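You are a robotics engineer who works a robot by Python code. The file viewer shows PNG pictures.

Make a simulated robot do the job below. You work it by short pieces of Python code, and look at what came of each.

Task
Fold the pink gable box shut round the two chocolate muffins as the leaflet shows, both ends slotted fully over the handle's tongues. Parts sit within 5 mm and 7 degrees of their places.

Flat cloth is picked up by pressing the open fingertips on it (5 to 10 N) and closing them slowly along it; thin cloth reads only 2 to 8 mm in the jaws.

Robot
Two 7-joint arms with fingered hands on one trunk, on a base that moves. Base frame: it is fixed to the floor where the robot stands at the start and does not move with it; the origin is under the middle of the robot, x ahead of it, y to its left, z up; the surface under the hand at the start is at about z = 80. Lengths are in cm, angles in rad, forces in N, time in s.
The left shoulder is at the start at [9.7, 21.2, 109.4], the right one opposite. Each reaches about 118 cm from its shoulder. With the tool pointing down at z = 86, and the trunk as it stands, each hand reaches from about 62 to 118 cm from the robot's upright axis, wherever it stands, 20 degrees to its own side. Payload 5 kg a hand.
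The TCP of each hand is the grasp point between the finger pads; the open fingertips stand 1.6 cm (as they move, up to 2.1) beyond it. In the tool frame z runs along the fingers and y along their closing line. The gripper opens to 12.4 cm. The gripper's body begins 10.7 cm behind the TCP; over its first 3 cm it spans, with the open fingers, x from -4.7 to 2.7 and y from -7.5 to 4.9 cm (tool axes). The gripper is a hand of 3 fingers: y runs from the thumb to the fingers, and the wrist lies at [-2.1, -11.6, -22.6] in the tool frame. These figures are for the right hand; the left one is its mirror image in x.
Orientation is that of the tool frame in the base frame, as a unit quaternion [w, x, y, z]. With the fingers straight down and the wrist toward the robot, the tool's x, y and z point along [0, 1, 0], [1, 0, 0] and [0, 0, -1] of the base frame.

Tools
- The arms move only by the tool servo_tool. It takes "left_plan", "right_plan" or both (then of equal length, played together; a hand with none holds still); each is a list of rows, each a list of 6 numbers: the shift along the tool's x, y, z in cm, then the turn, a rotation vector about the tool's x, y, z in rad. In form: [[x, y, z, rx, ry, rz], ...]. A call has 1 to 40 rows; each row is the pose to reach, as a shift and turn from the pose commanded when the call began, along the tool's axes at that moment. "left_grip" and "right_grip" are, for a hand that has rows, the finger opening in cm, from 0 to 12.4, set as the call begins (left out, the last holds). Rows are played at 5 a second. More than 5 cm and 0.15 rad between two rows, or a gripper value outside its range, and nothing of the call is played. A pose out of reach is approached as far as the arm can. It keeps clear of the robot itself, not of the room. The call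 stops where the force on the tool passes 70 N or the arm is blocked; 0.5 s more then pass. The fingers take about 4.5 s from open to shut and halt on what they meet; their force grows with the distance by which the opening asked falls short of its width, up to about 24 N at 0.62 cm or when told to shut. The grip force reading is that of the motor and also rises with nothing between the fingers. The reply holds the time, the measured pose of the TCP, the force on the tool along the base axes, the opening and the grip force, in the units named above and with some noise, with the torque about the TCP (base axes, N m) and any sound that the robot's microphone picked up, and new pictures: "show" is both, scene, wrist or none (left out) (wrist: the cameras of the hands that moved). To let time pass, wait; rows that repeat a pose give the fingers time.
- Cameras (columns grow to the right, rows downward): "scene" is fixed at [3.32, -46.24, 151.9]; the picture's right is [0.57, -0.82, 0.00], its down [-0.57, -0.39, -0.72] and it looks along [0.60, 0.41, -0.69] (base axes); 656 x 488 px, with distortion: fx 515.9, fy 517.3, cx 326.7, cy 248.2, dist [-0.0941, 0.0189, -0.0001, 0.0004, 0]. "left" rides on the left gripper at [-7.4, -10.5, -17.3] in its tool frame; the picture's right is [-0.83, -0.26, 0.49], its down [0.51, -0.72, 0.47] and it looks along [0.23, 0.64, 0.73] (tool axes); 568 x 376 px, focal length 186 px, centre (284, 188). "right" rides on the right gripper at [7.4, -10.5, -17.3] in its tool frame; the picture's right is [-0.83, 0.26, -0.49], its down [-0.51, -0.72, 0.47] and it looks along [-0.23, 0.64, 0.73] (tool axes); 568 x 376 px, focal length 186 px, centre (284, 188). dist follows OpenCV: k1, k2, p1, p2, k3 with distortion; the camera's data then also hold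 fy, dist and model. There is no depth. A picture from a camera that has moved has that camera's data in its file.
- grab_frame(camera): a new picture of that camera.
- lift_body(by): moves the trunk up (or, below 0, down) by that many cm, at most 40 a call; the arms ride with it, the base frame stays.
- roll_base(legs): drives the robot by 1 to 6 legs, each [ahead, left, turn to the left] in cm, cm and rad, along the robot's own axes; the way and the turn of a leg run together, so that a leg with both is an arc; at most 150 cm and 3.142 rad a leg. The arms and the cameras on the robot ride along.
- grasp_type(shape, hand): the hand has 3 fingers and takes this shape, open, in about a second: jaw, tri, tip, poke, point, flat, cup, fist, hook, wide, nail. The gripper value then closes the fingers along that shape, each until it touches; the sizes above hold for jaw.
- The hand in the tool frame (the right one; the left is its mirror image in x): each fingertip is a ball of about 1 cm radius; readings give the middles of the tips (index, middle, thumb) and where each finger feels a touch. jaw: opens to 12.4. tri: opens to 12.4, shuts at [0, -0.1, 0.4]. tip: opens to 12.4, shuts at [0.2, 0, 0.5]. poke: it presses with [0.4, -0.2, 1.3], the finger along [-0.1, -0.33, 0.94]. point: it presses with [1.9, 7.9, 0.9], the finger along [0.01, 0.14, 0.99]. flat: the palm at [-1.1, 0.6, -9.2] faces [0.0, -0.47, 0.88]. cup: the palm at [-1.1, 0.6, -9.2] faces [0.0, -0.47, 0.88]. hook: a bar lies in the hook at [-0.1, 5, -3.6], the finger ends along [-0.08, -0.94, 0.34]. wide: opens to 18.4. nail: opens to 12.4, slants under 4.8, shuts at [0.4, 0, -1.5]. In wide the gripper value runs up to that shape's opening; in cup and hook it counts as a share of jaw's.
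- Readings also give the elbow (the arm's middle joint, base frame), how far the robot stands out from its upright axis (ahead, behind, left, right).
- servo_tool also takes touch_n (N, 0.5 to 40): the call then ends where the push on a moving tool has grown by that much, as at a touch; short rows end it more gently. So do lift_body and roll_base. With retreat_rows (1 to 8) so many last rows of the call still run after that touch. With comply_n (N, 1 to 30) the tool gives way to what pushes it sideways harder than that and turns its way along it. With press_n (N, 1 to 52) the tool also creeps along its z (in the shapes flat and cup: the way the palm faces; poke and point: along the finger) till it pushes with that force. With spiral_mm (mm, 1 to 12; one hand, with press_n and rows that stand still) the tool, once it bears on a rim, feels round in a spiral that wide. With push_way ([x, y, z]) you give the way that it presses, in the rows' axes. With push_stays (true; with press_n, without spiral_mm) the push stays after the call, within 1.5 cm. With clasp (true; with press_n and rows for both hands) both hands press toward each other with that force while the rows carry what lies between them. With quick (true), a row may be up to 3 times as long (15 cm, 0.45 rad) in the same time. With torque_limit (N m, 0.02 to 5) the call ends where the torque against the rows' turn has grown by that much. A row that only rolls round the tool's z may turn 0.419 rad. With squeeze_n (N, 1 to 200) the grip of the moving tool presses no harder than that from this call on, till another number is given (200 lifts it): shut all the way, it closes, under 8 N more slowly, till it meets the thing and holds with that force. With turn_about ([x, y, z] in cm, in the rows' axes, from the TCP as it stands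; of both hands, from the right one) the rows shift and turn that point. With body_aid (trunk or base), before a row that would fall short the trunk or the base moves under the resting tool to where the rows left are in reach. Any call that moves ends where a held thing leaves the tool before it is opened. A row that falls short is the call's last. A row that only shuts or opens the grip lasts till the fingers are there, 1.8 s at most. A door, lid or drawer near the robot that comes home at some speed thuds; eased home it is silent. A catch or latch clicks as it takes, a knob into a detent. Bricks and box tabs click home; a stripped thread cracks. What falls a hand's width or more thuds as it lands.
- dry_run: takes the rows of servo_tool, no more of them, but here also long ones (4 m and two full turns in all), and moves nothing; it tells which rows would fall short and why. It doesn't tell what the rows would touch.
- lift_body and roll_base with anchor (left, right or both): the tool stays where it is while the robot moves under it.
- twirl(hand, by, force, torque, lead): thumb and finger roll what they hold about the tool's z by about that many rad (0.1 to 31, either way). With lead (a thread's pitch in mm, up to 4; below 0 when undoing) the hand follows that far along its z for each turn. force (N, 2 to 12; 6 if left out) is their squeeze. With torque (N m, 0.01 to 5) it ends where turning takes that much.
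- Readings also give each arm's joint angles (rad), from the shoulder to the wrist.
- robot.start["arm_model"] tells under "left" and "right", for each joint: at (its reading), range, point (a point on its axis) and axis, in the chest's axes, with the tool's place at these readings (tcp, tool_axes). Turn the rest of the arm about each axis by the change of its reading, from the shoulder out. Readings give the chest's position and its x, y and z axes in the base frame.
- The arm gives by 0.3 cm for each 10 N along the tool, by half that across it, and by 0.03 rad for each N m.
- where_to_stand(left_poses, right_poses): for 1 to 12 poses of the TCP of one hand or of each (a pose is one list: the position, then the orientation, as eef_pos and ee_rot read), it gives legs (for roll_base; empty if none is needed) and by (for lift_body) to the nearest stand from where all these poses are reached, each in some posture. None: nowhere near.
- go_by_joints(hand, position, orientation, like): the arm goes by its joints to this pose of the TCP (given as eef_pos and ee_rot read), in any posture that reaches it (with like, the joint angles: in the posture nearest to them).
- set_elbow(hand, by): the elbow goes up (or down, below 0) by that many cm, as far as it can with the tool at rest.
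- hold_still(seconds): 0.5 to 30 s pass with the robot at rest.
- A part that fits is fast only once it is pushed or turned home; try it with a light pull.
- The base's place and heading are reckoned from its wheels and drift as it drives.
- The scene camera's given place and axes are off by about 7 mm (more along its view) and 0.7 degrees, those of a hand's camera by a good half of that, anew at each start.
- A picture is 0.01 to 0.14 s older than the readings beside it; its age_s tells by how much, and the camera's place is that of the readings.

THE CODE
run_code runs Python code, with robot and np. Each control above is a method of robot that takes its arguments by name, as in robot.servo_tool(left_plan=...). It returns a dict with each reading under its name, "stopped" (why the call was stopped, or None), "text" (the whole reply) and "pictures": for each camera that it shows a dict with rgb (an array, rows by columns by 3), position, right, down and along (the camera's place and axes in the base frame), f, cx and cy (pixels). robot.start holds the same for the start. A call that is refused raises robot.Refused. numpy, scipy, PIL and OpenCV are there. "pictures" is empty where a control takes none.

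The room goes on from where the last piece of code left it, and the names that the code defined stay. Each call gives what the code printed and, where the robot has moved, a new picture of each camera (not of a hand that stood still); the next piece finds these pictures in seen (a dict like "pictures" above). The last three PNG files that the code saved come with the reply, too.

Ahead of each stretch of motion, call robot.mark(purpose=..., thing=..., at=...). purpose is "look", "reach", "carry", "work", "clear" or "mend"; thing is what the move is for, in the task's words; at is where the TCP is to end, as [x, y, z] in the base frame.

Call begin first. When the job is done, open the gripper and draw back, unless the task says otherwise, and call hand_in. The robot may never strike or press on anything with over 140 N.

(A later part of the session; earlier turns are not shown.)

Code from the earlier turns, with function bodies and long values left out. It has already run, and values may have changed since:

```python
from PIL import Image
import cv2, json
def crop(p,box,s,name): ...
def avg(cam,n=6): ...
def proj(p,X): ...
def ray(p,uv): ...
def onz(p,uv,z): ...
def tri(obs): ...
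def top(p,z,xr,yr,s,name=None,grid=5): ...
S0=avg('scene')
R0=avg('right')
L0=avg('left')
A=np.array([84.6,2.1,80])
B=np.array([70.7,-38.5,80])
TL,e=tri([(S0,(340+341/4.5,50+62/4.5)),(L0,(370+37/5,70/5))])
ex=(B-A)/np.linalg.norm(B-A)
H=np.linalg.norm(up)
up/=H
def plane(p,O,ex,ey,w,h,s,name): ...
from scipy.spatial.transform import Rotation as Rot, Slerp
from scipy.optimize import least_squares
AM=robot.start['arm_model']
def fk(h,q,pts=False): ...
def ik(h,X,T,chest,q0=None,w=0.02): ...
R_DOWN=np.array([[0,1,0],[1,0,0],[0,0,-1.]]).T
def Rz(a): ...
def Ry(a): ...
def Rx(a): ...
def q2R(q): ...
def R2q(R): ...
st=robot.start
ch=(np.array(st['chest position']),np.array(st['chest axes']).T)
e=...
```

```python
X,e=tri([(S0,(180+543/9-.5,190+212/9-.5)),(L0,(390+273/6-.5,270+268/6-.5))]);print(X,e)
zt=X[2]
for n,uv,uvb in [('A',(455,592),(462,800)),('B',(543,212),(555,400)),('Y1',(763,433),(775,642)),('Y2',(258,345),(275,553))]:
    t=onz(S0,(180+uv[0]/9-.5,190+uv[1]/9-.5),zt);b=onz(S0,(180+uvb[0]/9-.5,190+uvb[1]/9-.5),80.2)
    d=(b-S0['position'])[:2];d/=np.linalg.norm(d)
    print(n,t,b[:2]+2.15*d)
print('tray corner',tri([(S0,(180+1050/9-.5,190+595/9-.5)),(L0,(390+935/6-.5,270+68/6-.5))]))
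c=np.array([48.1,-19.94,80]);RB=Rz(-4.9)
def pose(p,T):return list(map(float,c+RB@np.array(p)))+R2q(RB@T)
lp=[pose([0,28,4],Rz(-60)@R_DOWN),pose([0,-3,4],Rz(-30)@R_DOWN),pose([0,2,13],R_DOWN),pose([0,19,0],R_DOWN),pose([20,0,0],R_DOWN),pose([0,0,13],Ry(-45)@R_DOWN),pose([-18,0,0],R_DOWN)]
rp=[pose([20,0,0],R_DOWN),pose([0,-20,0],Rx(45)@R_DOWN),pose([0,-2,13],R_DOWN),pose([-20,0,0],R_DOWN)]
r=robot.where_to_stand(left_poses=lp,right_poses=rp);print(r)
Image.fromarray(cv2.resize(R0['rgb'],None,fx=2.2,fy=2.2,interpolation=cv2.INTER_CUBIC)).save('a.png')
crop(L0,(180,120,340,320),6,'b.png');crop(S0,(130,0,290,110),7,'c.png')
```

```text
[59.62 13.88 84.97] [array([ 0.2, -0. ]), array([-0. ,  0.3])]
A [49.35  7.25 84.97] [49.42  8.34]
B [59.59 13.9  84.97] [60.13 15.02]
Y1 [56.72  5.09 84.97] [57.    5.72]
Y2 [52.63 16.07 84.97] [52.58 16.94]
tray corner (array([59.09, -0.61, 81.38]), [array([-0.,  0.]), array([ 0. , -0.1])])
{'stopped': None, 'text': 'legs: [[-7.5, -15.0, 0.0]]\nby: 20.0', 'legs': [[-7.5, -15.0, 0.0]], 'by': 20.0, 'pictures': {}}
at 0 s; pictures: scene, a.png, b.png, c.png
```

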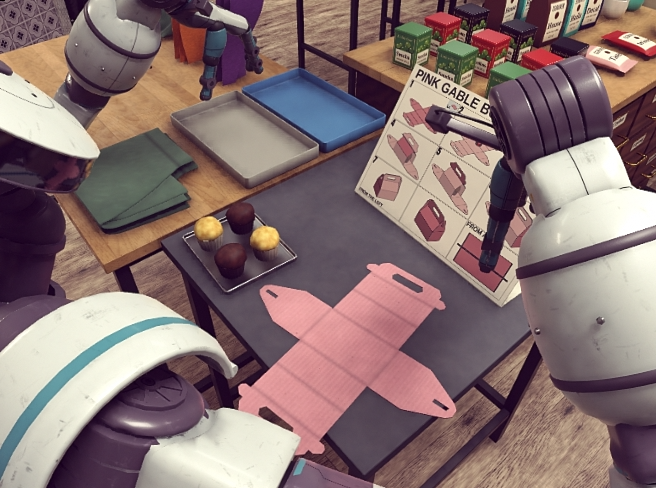

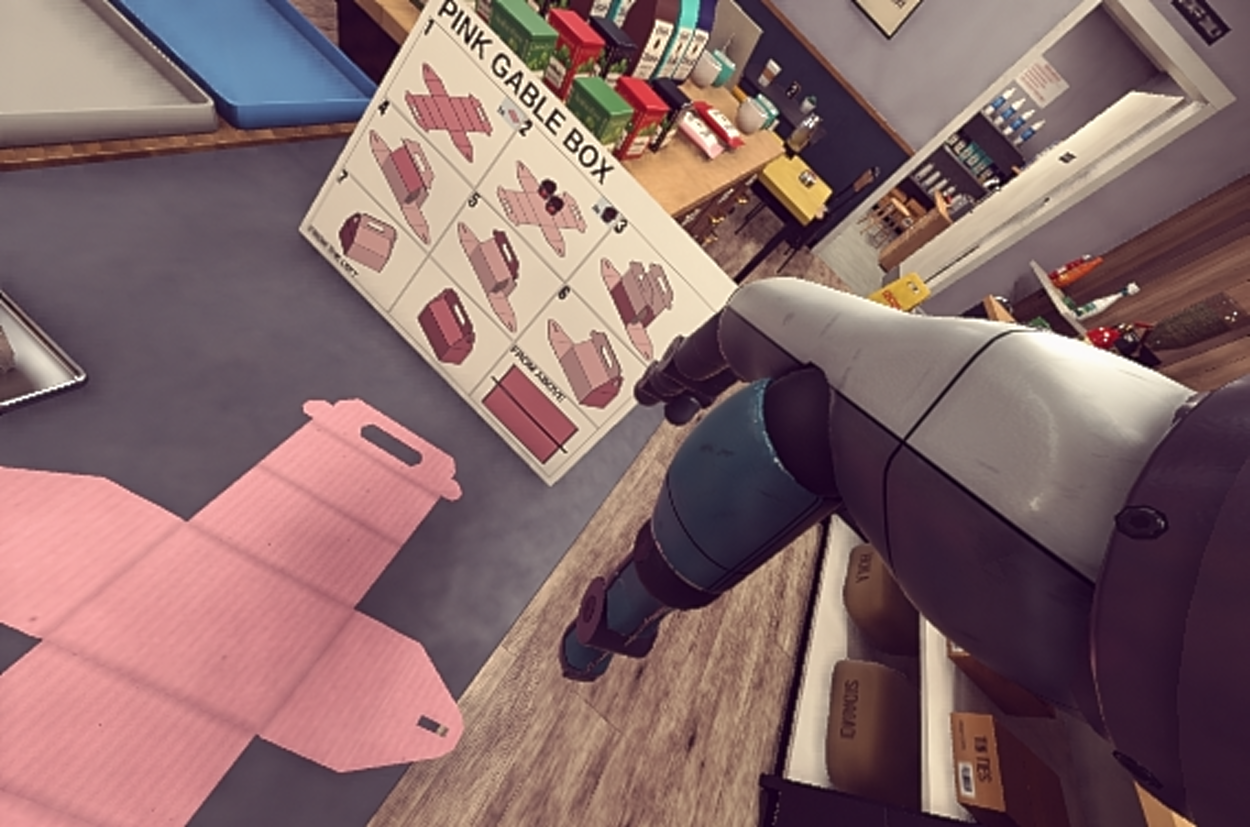

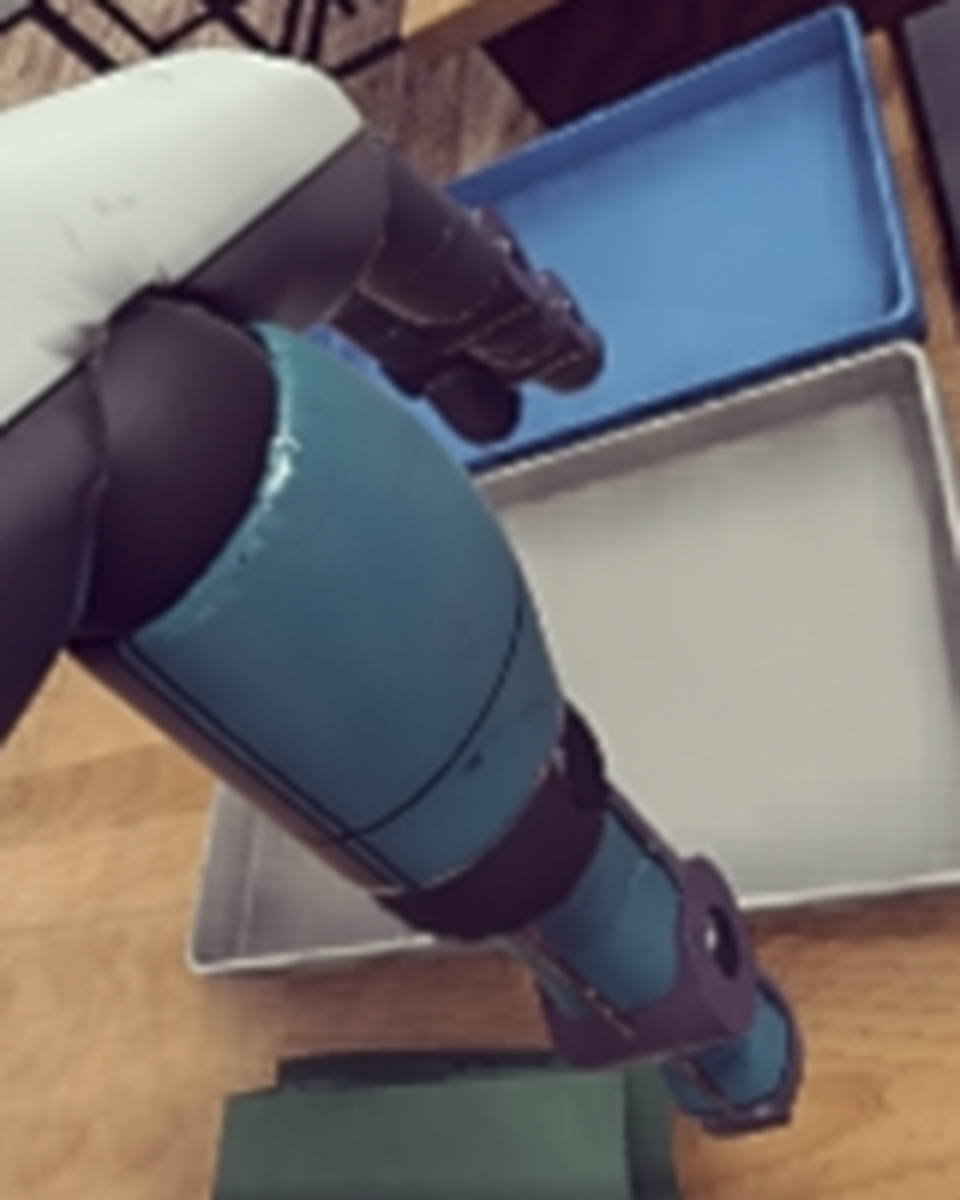

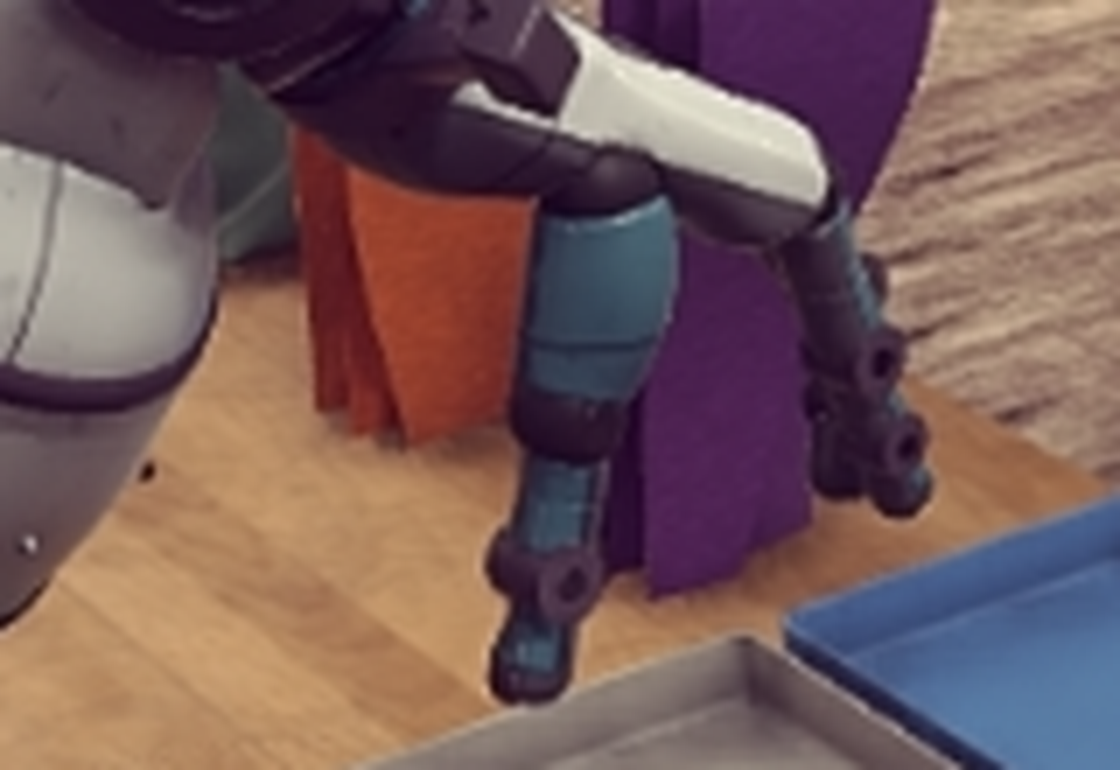

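```python
for uv in [(358,355),(375,240),(345,353),(400,372)]:
    print(uv,[onz(R0,uv,z) for z in (0,40,80)])
poses=lambda D,Y:[('left','muf',[D,Y+28,84],Rz(-65)@R_DOWN),('left','place',[D,Y-3,84],Rz(-30)@R_DOWN),('left','pinch',[D,Y+2,93],R_DOWN),('left','pinchlean',[D,Y+2,93],Rx(-25)@R_DOWN),
     ('left','near',[D-20,Y,81],Ry(-30)@R_DOWN),('left','end',[D,Y+19,80],R_DOWN),('left','far',[D+20,Y,80],R_DOWN),('left','farup',[D,Y,93],Ry(-55)@R_DOWN),('right','far',[D+20,Y,80],R_DOWN),('right','farup',[D,Y,93],Ry(-55)@R_DOWN),('right','end',[D,Y-20,80],Rx(45)@R_DOWN),('right','pinchlean',[D,Y-2,93],Rx(25)@R_DOWN),('right','near',[D-20,Y,80],Rx(30)@R_DOWN)]
for D,cz,cx,pit in [(60,130.6,5,20),(68,130.6,5,20),(74,122,7,27)]:
  print('D',D,cz)
  chg=(np.array([cx,0,cz]),Ry(pit))
  for h,n,X,T in poses(D,0):
    q,e,mg=ik(h,X,T,chg);print(h,n,q,round(e,2),round(mg,2),'elbow',chg[0]+chg[1]@fk(h,q,True)[2][3])
```

```text
(358, 355) [array([  60.12, -162.41,    0.  ]), array([  56.09, -120.  ,   40.  ]), array([ 52.07, -77.59,  80.  ])]
(375, 240) [array([ 161.02, -186.14,   -0.  ]), array([ 124.62, -136.11,   40.  ]), array([ 88.21, -86.09,  80.  ])]
(345, 353) [array([  58.41, -150.49,    0.  ]), array([  54.93, -111.9 ,   40.  ]), array([ 51.45, -73.32,  80.  ])]
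(400, 372) [array([  60.15, -205.22,    0.  ]), array([  56.12, -149.08,   40.  ]), array([ 52.08, -92.93,  80.  ])]
D 60 130.6
left muf [ 0.84  1.12 -0.76  1.93  1.48 -0.95 -0.61] 0.0 0.58 elbow [ 19.93  63.22 110.87]
left place [ 1.06  0.6  -1.14  2.09  0.47 -1.3   0.75] 0.0 0.43 elbow [34.97 45.31 99.43]
left pinch [ 1.45  0.67 -1.42  2.23  0.54 -1.62  1.47] 0.0 0.29 elbow [ 42.63  47.95 112.41]
left pinchlean [ 1.06  0.8  -1.04  2.26  0.53 -1.23  1.42] 0.0 0.25 elbow [ 31.31  53.48 104.22]
left near [ 0.25  0.55 -1.15  2.36 -0.97 -1.37  1.21] 0.0 0.15 elbow [ 4.03 43.3  87.45]
left end [ 0.95  0.96 -1.11  2.16  0.35 -1.26  1.19] 0.0 0.35 elbow [ 25.13  58.65 106.18]
left far [ 1.3   0.45 -1.28  1.58  0.44 -1.26  1.14] 0.0 0.75 elbow [ 43.66  38.82 104.68]
left farup [ 0.6   0.53 -1.09  2.22 -1.05 -1.24  1.32] 0.0 0.3 elbow [18.93 42.75 88.8 ]
right far [ 1.67  0.46 -1.81  1.58 -2.5   1.07 -1.66] 0.0 0.36 elbow [ 49.77 -39.17 118.15]
right farup [ 0.11  0.21 -0.26  2.23 -2.86  0.37 -3.  ] 10.27 0.0 elbow [ -0.69 -30.17  83.4 ]
right end [ 0.66  1.14 -0.89  1.97 -2.16  0.3  -2.14] 0.0 0.55 elbow [ 15.85 -63.55 109.3 ]
right pinchlean [ 1.27  0.87 -1.28  2.26 -2.61  1.15 -1.57] 0.0 0.25 elbow [ 34.19 -55.36 110.25]
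right near [-0.19 -0.15 -0.14  2.42 -2.86  1.21 -3.  ] 0.6 0.0 elbow [-14.54 -13.69  87.64]
D 68 130.6
left muf [ 0.95  0.97 -0.76  1.73  1.48 -1.07 -0.7 ] 0.0 0.79 elbow [ 25.47  59.3  107.5 ]
left place [ 1.15  0.55 -1.14  1.9   0.57 -1.21  0.67] 0.0 0.62 elbow [ 38.41  43.52 101.5 ]
left pinch [ 1.4   0.62 -1.29  2.04  0.55 -1.55  1.29] 0.0 0.45 elbow [ 42.91  45.99 110.25]
left pinchlean [ 1.13  0.74 -1.02  2.07  0.61 -1.17  1.31] 0.0 0.44 elbow [ 34.47  51.11 104.54]
left near [ 0.43  0.55 -1.13  2.29 -0.79 -1.38  1.22] 0.0 0.22 elbow [11.95 43.31 87.66]
left end [ 1.06  0.88 -1.13  1.98  0.43 -1.2   1.1 ] 0.0 0.53 elbow [ 29.49  56.13 106.09]
left far [ 1.34  0.35 -1.23  1.32  0.49 -1.16  1.01] 0.0 0.75 elbow [ 46.14  34.33 105.69]
left farup [ 0.75  0.52 -1.09  2.08 -0.93 -1.2   1.38] 0.0 0.43 elbow [25.06 42.31 90.88]
right far [ 1.69  0.37 -1.81  1.32 -2.39  0.95 -1.8 ] 0.0 0.48 elbow [ 51.4  -35.   118.57]
right farup [ 0.29  0.19 -0.28  2.09 -2.86  0.39 -3.  ] 9.67 0.0 elbow [  7.32 -29.44  82.66]
right end [ 1.04  1.09 -1.24  1.79 -1.96  0.24 -2.23] 0.0 0.72 elbow [ 23.77 -62.1  111.46]
right pinchlean [ 1.41  0.82 -1.36  2.07 -2.5   1.03 -1.63] 0.0 0.36 elbow [ 37.93 -53.72 113.25]
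right near [ 0.07  0.13 -0.27  2.3  -2.86  1.22 -2.64] 0.42 0.0 elbow [ -2.94 -26.6   83.27]
D 74 122
left muf [ 1.23  0.94 -0.74  1.69  1.52 -1.21 -0.65] 0.0 0.8 elbow [ 31.4   58.37 100.93]
left place [ 1.58  0.59 -1.31  1.87  0.78 -1.18  0.75] 0.0 0.64 elbow [ 46.55  44.77 103.25]
left pinch [ 1.69  0.6  -1.27  1.98  0.72 -1.58  1.25] 0.0 0.43 elbow [ 48.03  45.3  107.71]
left pinchlean [ 1.45  0.73 -1.04  2.03  0.78 -1.22  1.3 ] 0.0 0.49 elbow [ 41.14  50.76 101.63]
left near [ 0.6   0.45 -0.97  2.4  -0.64 -1.45  0.98] 0.0 0.12 elbow [16.36 39.49 77.41]
left end [ 1.25  0.84 -0.98  1.97  0.56 -1.33  0.97] 0.0 0.54 elbow [34.07 54.9  98.19]
left far [ 1.5   0.29 -1.05  1.27  0.5  -1.26  0.85] 0.0 0.69 elbow [49.74 31.78 98.49]
left farup [ 0.99  0.5  -1.02  2.13 -0.74 -1.23  1.22] 0.0 0.38 elbow [32.09 41.29 84.31]
right far [ 1.91  0.35 -1.77  1.27 -2.24  0.99 -1.94] 0.0 0.62 elbow [ 54.4  -34.38 114.3 ]
right farup [ 0.58  0.18 -0.27  2.14 -2.86  0.61 -3.  ] 9.3 0.0 elbow [ 17.31 -28.81  74.5 ]
right end [ 1.2   1.09 -1.07  1.82 -1.85  0.43 -2.29] 0.0 0.69 elbow [ 26.67 -62.04 103.44]
right pinchlean [ 1.74  0.81 -1.4   2.03 -2.31  1.05 -1.67] 0.0 0.49 elbow [ 43.01 -53.27 111.1 ]
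right near [ 0.91  0.79 -0.97  2.37 -2.8   1.18 -1.69] 0.0 0.06 elbow [ 25.7  -53.18  89.62]
at 0 s; pictures: none, as the robot has not moved
```

```python
robot.mark(purpose="reach",thing="chocolate muffins and the pink gable box",at=[42,3,105.6])
r=robot.roll_base(legs=[[-31,-15,-0.085]]);print(r['text']);last=r
print({k:v for k,v in r['pictures']['scene'].items() if k!='rgb'})
```

```text
time: 2.1
left_eef_pos: [41.58, 3.47, 105.82]
left_ee_rot: [0.0, 0.735, 0.678, 0.001]
left_wrist_force: [-0.6, -1.1, 0.7]
left_moment: [0.02, -0.05, 0.02]
left_finger_gap: 12.37
left_gripper_force: 0.0
left_shape: jaw
left_fingertips: [[-0.9, 7.13, 0.43], [1.55, 7.1, 0.49], [-0.02, -7.15, 0.18]]
left_joint angles: [1.723, 0.71, -0.469, 2.051, 0.92, -2.009, 0.733]
left_elbow: [16.83, 33.23, 95.26]
right_eef_pos: [22.77, -56.34, 107.46]
right_ee_rot: [0.001, 0.736, 0.677, 0.002]
right_wrist_force: [-0.1, -0.7, -1.2]
right_moment: [0.01, -0.06, -0.02]
right_finger_gap: 12.36
right_gripper_force: 0.0
right_shape: jaw
right_fingertips: [[0.9, 7.03, 0.38], [-1.54, 7.2, 0.48], [0.04, -7.18, 0.24]]
right_joint angles: [1.539, 1.276, -0.264, 2.26, -1.782, 1.761, -2.395]
right_elbow: [-13.76, -82.44, 103.13]
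trunk travel left (down, up): [-28.3, 28.0]
robot x, y, heading: [-31.91, -13.86, -0.083]
stands out: [81.0, 29.8, 60.5, 76.1]
chest position: [-23.76, -14.74, 110.65]
chest axes: [[0.8101, -0.0672, -0.5824], [0.0838, 0.9965, 0.0015], [0.5803, -0.0501, 0.8129]]
{'position': array([  3.32, -46.24, 151.9 ]), 'right': array([ 0.57, -0.82,  0.  ]), 'down': array([-0.57, -0.39, -0.72]), 'along': array([ 0.6 ,  0.41, -0.69]), 'f': 515.9, 'cx': 326.7, 'cy': 248.2, 'fy': 517.3, 'dist': array([-0.09,  0.02, -0.  ,  0.  ,  0.  ]), 'model': 'radial', 'age_s': 0.077}
at 2 s; pictures: scene, right, left
```

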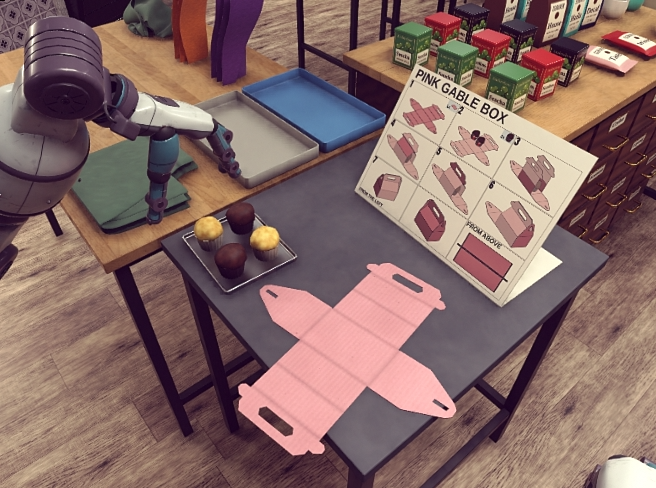

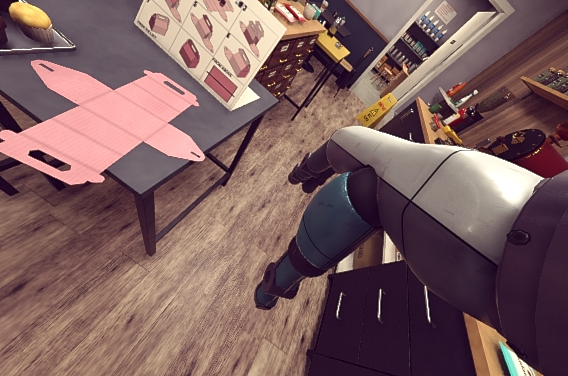

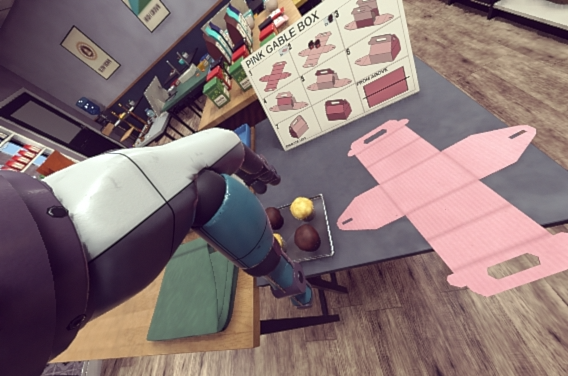

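```python
S1=avg('scene');R1=avg('right');L1=avg('left');st1=last
top(L1,80,(24,72),(-44,22),18,'a.png',grid=2);top(S1,80,(24,72),(-44,22),18,'b.png',grid=2)
plane(S1,A+up*(H+1)-ex,ex,-up,45,H+2,32,'c.png');
print(tri([(S1,(180+455/9-.5,190+592/9-.5)),(L1,(307.5,237.5))]))
```

```text
(array([48.08,  5.92, 86.65]), [array([-0.5,  0.4]), array([-0.1, -0.5])])
at 2 s; pictures: a.png, b.png, c.png
```

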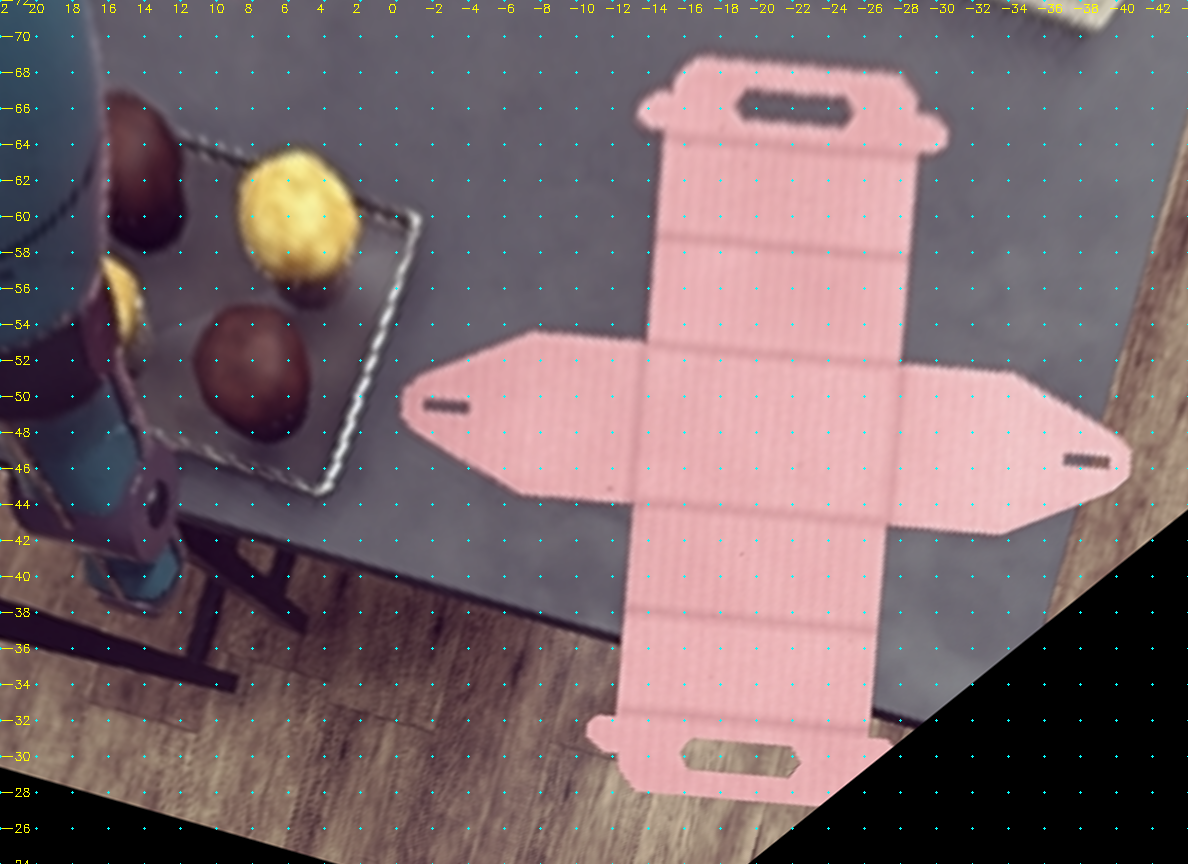

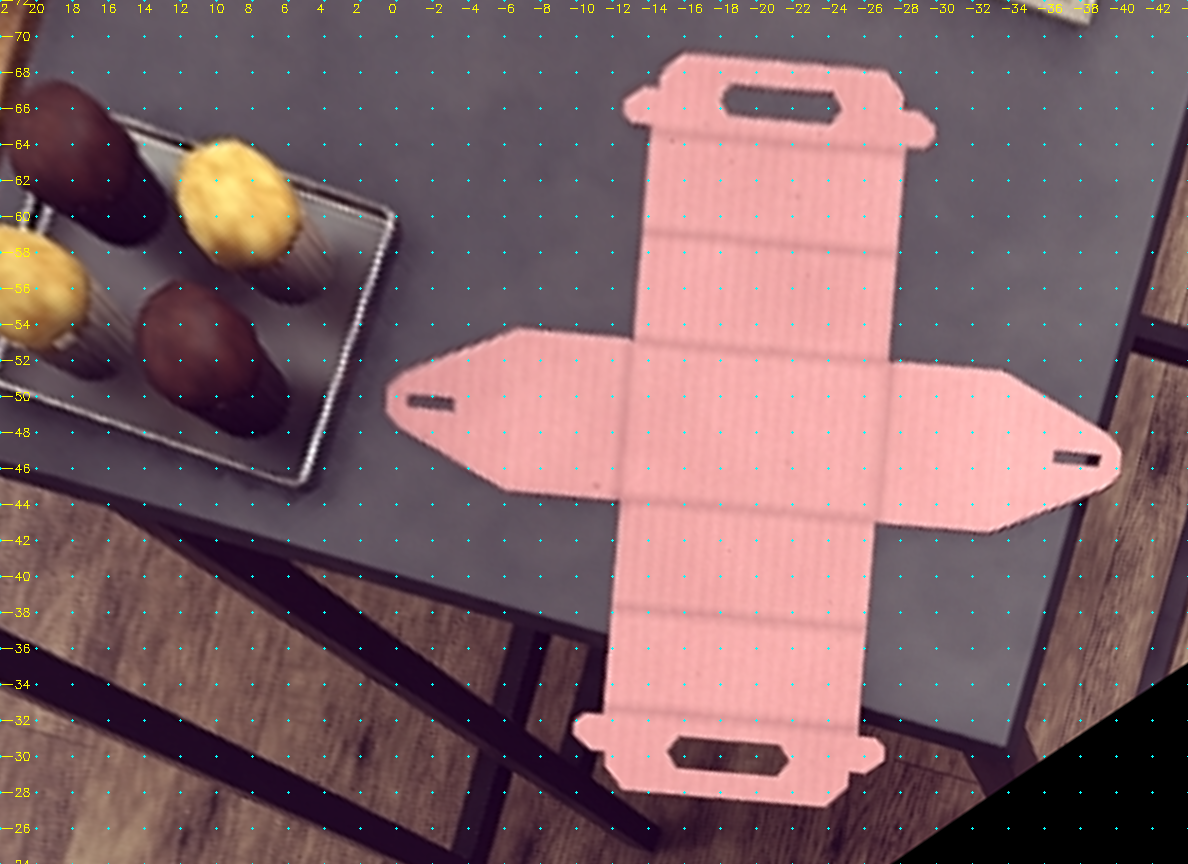

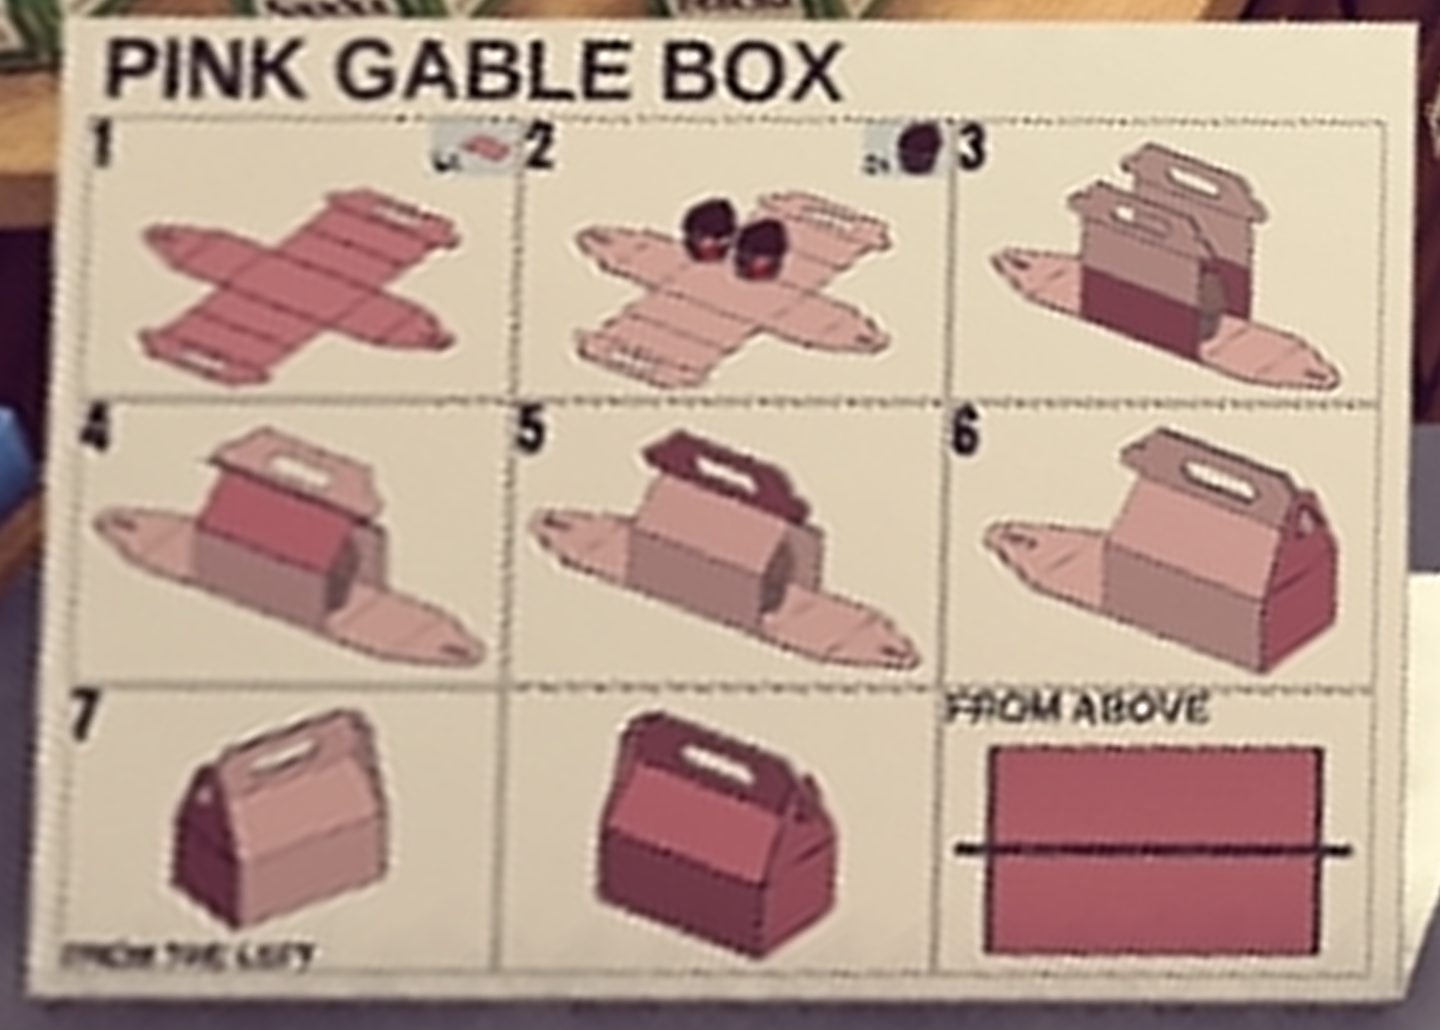

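```python
from scipy.ndimage import map_coordinates
def boxview(p,c,RB,xr,yr,s,z=0):
    xs=np.arange(xr[1],xr[0],-1/s); ys=np.arange(yr[1],yr[0],-1/s)
    X,Y=np.meshgrid(xs,ys,indexing='ij'); W=c+np.stack([X,Y,np.full_like(X,z)],-1)@RB.T
    uv=(proj(p,W)-0.5).astype(np.float32)
    im=cv2.remap(p['rgb'],uv[...,0],uv[...,1],cv2.INTER_CUBIC)
    for x in range(int(np.ceil(xr[0])),int(xr[1])+1):
        r=int((xr[1]-x)*s);cv2.putText(im,str(x),(2,r+4),0,0.4,(255,255,0))
        for y in range(int(np.ceil(yr[0])),int(yr[1])+1): cv2.circle(im,(int((yr[1]-y)*s),r),1,(0,255,255),-1)
    for y in range(int(np.ceil(yr[0])),int(yr[1])+1): cv2.putText(im,str(y),(int((yr[1]-y)*s)-8,12),0,0.4,(255,255,0))
    return im
ims=[boxview(p,c,RB,xr,(-10,10),55) for p,xr in [(S1,(15,22)),(R0,(15,22)),(S1,(-22,-15))]]
Image.fromarray(np.vstack(ims)).save('a.png')
ims=[boxview(L1,c+[-.2,-.7,0],RB,(-22,-15),(-10,10),55),np.hstack([boxview(p,c,RB,(-5,5),yr,55) for p,yr in [(S1,(12,22)),(R0,(-22,-12))]])]
Image.fromarray(np.vstack(ims)).save('b.png')
crop(L1,(430,220,568,310),8,'c.png')
```

```text
at 2 s; pictures: a.png, b.png, c.png
```

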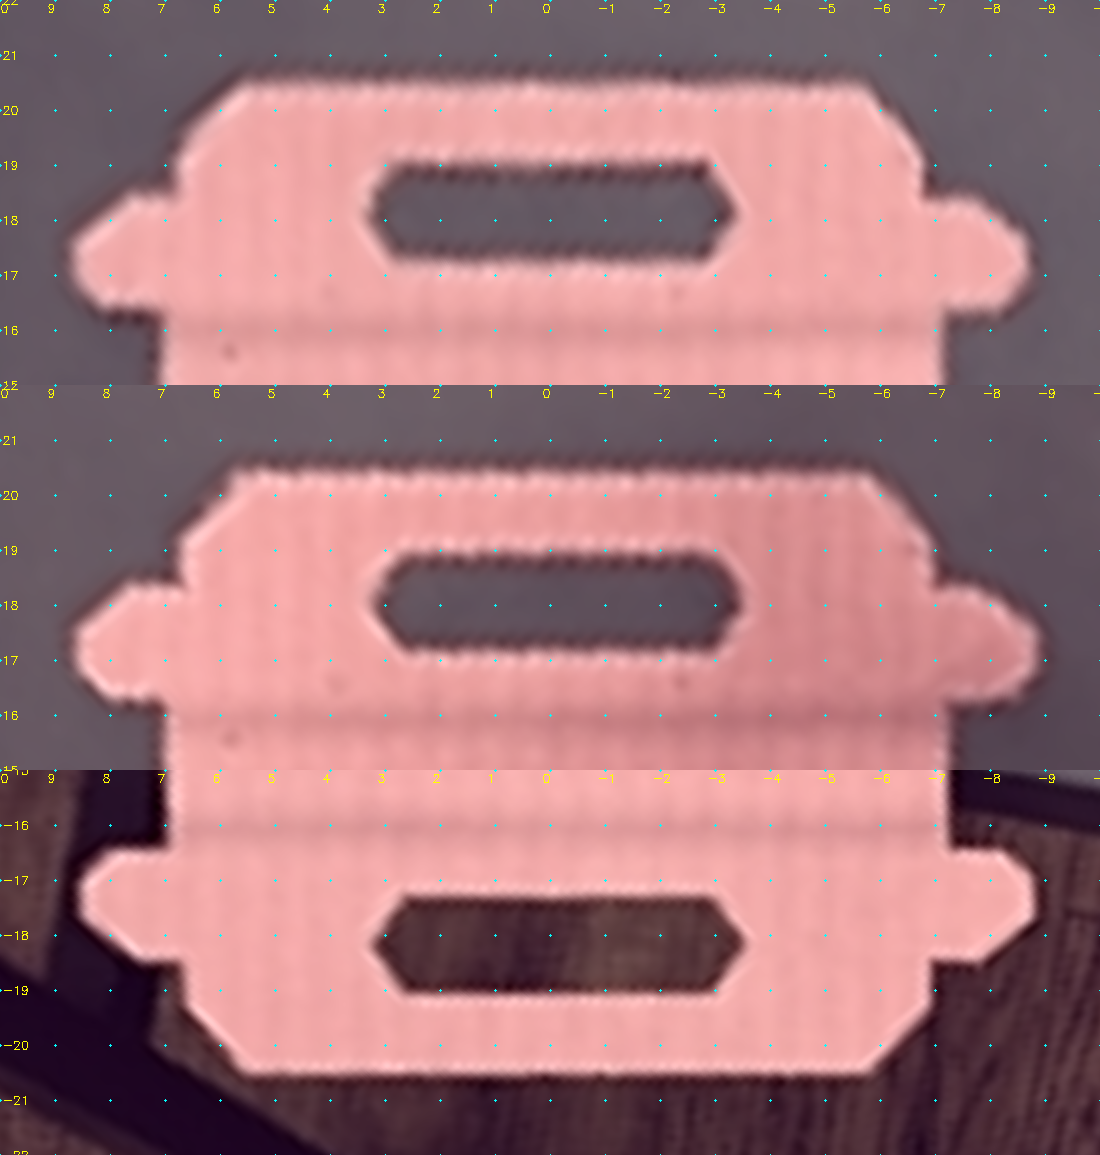

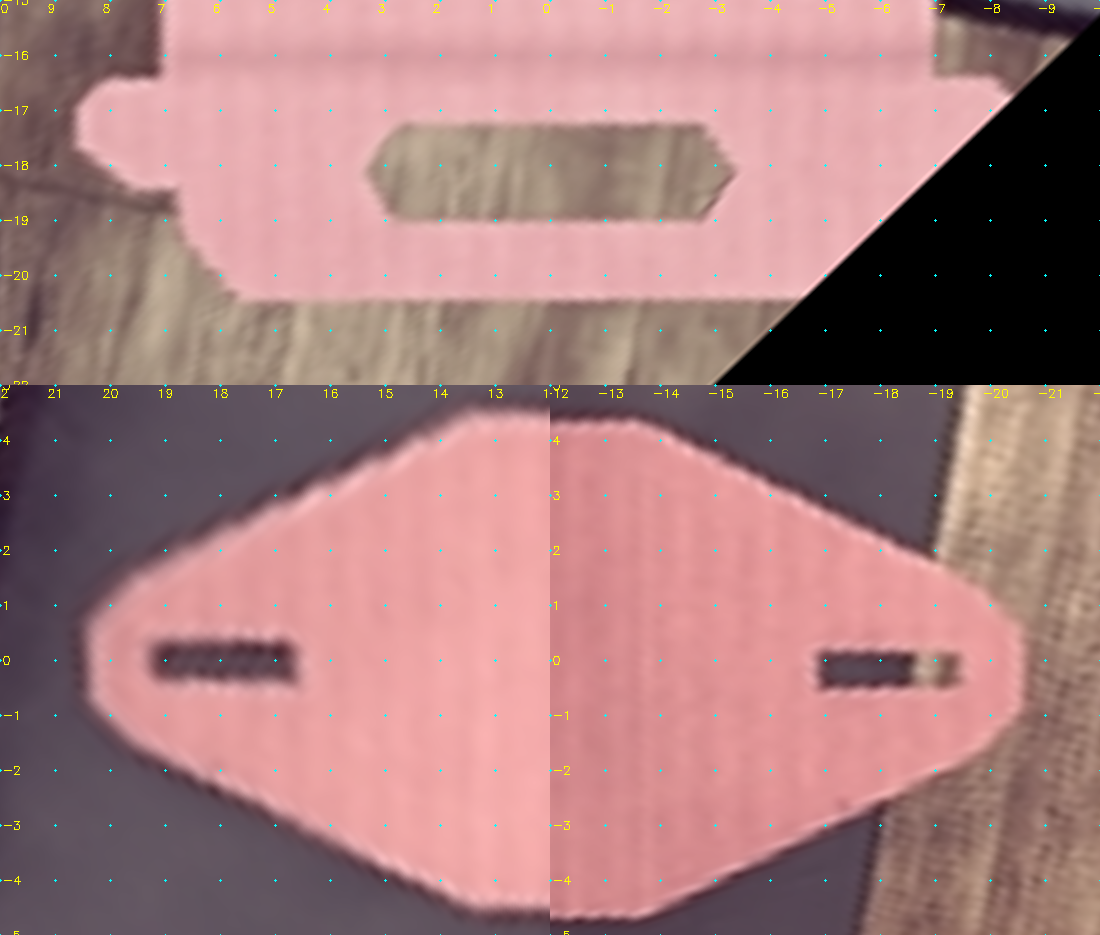

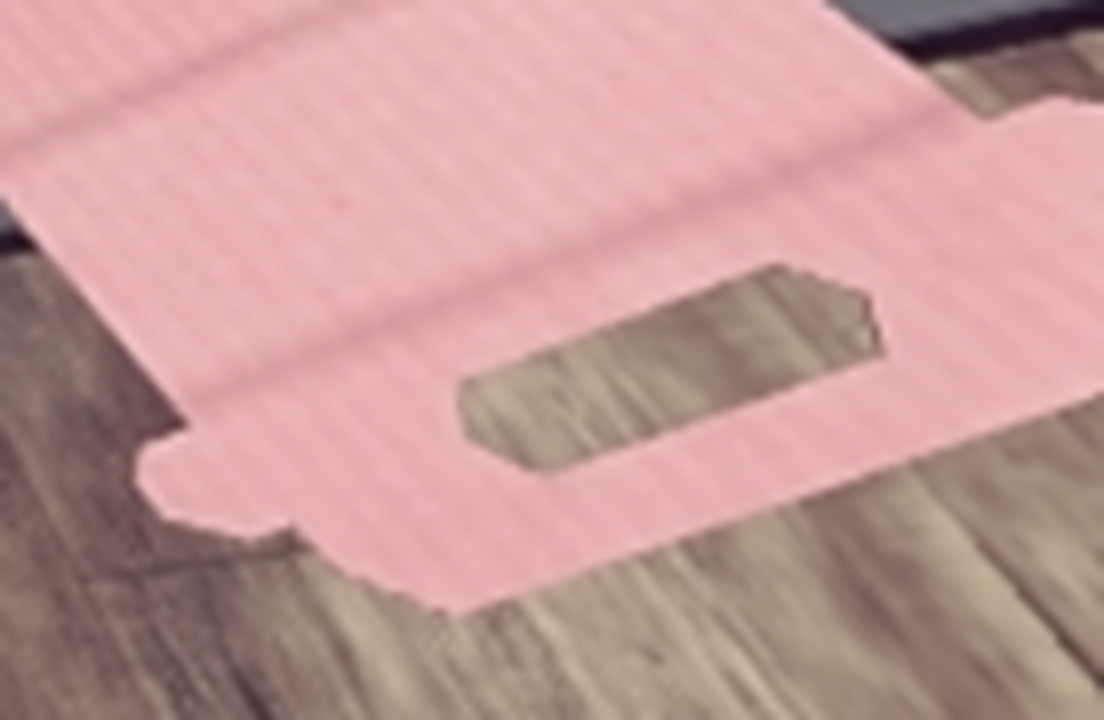

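```python
W2,L2,HW,HR,HH=4.45,7.1,5.95,5.6,4.5
def sym(l): return l+[(a,-b) for a,b in l[::-1]]
HANDLE=sym([(0,7.08),(0.4,7.08),(0.4,8.15),(1.0,8.68),(1.65,8.68),(2.5,7.65),(2.45,6.8),(3.2,6.8),(4.5,5.7)])
HOLE=sym([(1.27,2.8),(2.15,3.4),(3.03,2.8)])
END=sym([(0,4.5),(6.4,4.5),(12.4,1.6),(13.38,0.65)])
SLOT=sym([(9.6,.36),(12.25,.36)])
def model(ang):
    # ang: far wall,roof,handle; near wall,roof,handle (absolute, deg from flat); left end; right end -> list of (name,p0,p1,kind)
    E=[]
    for s,nm,a in [(1,'f',ang[0:3]),(-1,'n',ang[3:6])]:
        o=np.array([s*W2,0,0.]);ey=np.array([0,1.,0])
        for k,(l,t) in enumerate(zip([HW,HR,HH],np.radians(a))):
            d=np.array([s*np.cos(t),0,np.sin(t)])
            E.append((nm+str(k),o-ey*7.08,o+ey*7.08,'c'))
            if k<2:
                for y in(-7.08,7.08):E.append((nm+str(k),o+ey*y,o+ey*y+d*l,'e'))
            else:
                P=[o+d*u+ey*v for u,v in HANDLE];E+=[(nm+'2',P[i],P[i+1],'e') for i in range(len(P)-1)]
                P=[o+d*u+ey*v for u,v in HOLE];E+=[(nm+'2',P[i-1],P[i],'e') for i in range(len(P))]
            o=o+d*l
    for s,nm,t in [(1,'L',np.radians(ang[6])),(-1,'R',np.radians(ang[7]))]:
        o=np.array([0,s*L2,0.]);d=np.array([0,s*np.cos(t),np.sin(t)]);e=np.array([1.,0,0])
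        E.append((nm,o-e*4.5,o+e*4.5,'c'))
        P=[o+d*u+e*v for u,v in END];E+=[(nm,P[i],P[i+1],'e') for i in range(len(P)-1)]
        P=[o+d*u+e*v for u,v in SLOT];E+=[(nm,P[i-1],P[i],'s') for i in range(len(P))]
    return E
def pink(p):
    f=p['rgb'].astype(float);return f[...,0]*1.0+1.5*(f[...,0]-f[...,1])
def edgeobs(p,c,RB,ang,rng=5,names=None):
    pk=pink(p);out=[];h,w=pk.shape
    for nm,a,b,k in model(ang):
        if k!='e' or (names and nm not in names):continue
        l=np.linalg.norm(b-a)
        if l<1.2:continue
        for t in np.linspace(.45/l,1-.45/l,max(1,int(l/0.8))):
            X=a+(b-a)*t;Xw=c+RB@X
            if (Xw-p['position'])@p['along']<3:continue
            u=proj(p,Xw);u2=proj(p,Xw+RB@(b-a)/l*.1);d=u2-u;d/=np.linalg.norm(d);n=np.array([-d[1],d[0]])
            if not(rng+2<u[0]<w-rng-2 and rng+2<u[1]<h-rng-2):continue
            ss=np.arange(-rng-1.5,rng+1.51,.25);q=u+ss[:,None]*n-.5
            v=map_coordinates(pk,[q[:,1],q[:,0]],order=1);g=np.abs(v[4:]-v[:-4]);s2=ss[2:-2];i=np.argmax(g)
            if g[i]<35 or i<4 or i>len(g)-5 or max(v[i-4:i+9])<230:continue
            ww=g[i-4:i+5]**2;s=(ww*s2[i-4:i+5]).sum()/ww.sum()
            out.append(np.r_[X,u+s*n,n])
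    return np.array(out)
def corr(p,d):
    q=dict(p);M=np.stack([p['right'],p['down'],p['along']],1);U,_,V=np.linalg.svd(M);M=U@V
    q['position']=p['position']+M@d[:3];M=M@Rot.from_rotvec(d[3:6]).as_matrix()
    q['right'],q['down'],q['along']=M.T;return q
def odo(p,o):
    q=dict(p);R=Rz(o[2]);c0=np.array([0,0,0.]);q['position']=R@p['position']+[o[0],o[1],0]
    for k in['right','down','along']:q[k]=R@p[k]
    return q
FLAT=[0]*8
views=[('scene',S1,0),('right',R0,1),('right',R1,0),('left',L1,0)]
x0=np.r_[48.0,-20.3,80,-4.9,1,np.zeros(21)]
IDX={'scene':slice(5,11),'left':slice(11,17),'right':slice(17,23)}
def camx(x,k,p,old=0):
    q=corr(p,x[IDX[k]]);return odo(q,x[23:26]) if old else q
extra=[]
def BA(x0,its=(6,3,2)):
    x=x0.copy()
    for rng in its:
        obs=[edgeobs(camx(x,*v),x[:3],Rz(x[3])*x[4],FLAT,rng) for v in views]
        def f(x):
            r=[]
            for v,o in zip(views,obs):
                if len(o)==0: continue
                u=proj(camx(x,*v),x[:3]+x[4]*o[:,:3]@Rz(x[3]).T);e=((u-o[:,3:5])*o[:,5:7]).sum(1)
                r.append(np.sign(e)*np.sqrt(np.log1p((e/.4)**2))*.5)
            r.append(x[5:11]/[.5,.5,.8,.008,.008,.008]);r.append(x[11:23]/([.3,.3,.4,.005,.005,.005]*2));r.append(x[23:26]/[.6,.6,.4])
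            for g in extra:r.append(np.atleast_1d(g(x)))
            return np.concatenate(r)
        s=least_squares(f,x,x_scale='jac');x=s.x
    print([len(o) for o in obs],s.cost,'sd',np.sqrt(np.diag(np.linalg.inv(s.jac.T@s.jac)))[:5])
    return x
xb=BA(x0);print(xb[:5],xb[4]);print({k:(xb[i][:3],np.degrees(xb[i][3:])) for k,i in IDX.items()},xb[23:])
def C(k,p):return camx(xb,k,p)
def overlay(p,c,RB,ang,name,s=4,pts=(),box=None,lines=True):
    E=model(ang);U=np.array([proj(p,c+RB@e[i]) for e in E for i in(1,2)]);h,w=p['rgb'].shape[:2]
    if box is None: box=(int(max(0,U[:,0].min()-25)),int(max(0,U[:,1].min()-25)),int(min(w,U[:,0].max()+25)),int(min(h,U[:,1].max()+25)))
    s=min(1200/(box[2]-box[0]),1100/(box[3]-box[1]))
    im=Image.fromarray(p['rgb']).crop(box);im=np.array(im.resize((int(im.width*s),int(im.height*s)),Image.BICUBIC))
    T=lambda X:tuple(np.clip(np.round((proj(p,X)-box[:2])*s),-9999,9999).astype(int).tolist())
    if lines:
      for nm,a,b,k in E: cv2.line(im,T(c+RB@a),T(c+RB@b),{'f':(0,255,0),'n':(0,200,255)}.get(nm[0],(255,255,0)),1,cv2.LINE_AA)
    for X in pts:
        rr=X[3] if len(X)>3 else 1;X=np.array(X[:3]);cv2.circle(im,T(X),int(s*p['f']*rr/((X-p['position'])@p['along'])),(255,255,255),1,cv2.LINE_AA)
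    Image.fromarray(im).save(name);return box,s
def tips(r,h):
    return np.array(r[h+'_eef_pos'])+np.array(r[h+'_fingertips'])@q2R(r[h+'_ee_rot']).T
c=xb[:3].copy();RB=Rz(xb[3])
print(overlay(C('scene',S1),c,RB,FLAT,'a.png',pts=tips(last,'left'),box=(130,110,290,260)))
print(overlay(C('left',L1),c,RB,FLAT,'b.png',pts=tips(last,'left'),box=(220,100,568,330)))
print(tri([(C('scene',S1),(180+455/9,190+592/9)),(C('left',L1),(307.5,237))]))
print(tri([(C('scene',S1),(180+763/9,190+433/9)),(C('left',L1),(301.8,208.5))]))
print(tri([(C('scene',S1),(180+543/9,190+212/9)),(camx(xb,'left',L0,1),(390+273/6,270+268/6))]))
```

```text
[186, 116, 175, 180] 9.77987310142329 sd [0.35 0.24 0.46 0.18 0.01]
[ 47.77 -20.57  80.28  -4.78   0.99] 0.9919465032199591
{'scene': (array([ 0.18, -0.12,  0.08]), array([-0.28,  0.08, -0.08])), 'left': (array([-0.11, -0.13, -0.15]), array([-0.04,  0.04, -0.02])), 'right': (array([-0.15,  0.19,  0.09]), array([-0.07, -0.  , -0.16]))} [ 0.06 -0.32  0.01]
((130, 110, 290, 260), 7.333333333333333)
((220, 100, 568, 330), 3.4482758620689653)
(array([48.87,  6.26, 85.23]), [array([-0.2,  0.1]), array([-0. , -0.2])])
(array([56.52,  4.53, 84.62]), [array([-0.4,  0.5]), array([-0.2, -0.5])])
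(array([59.61, 13.44, 84.49]), [array([-0.1,  0. ]), array([ 0. , -0.1])])
at 2 s; pictures: a.png, b.png
```

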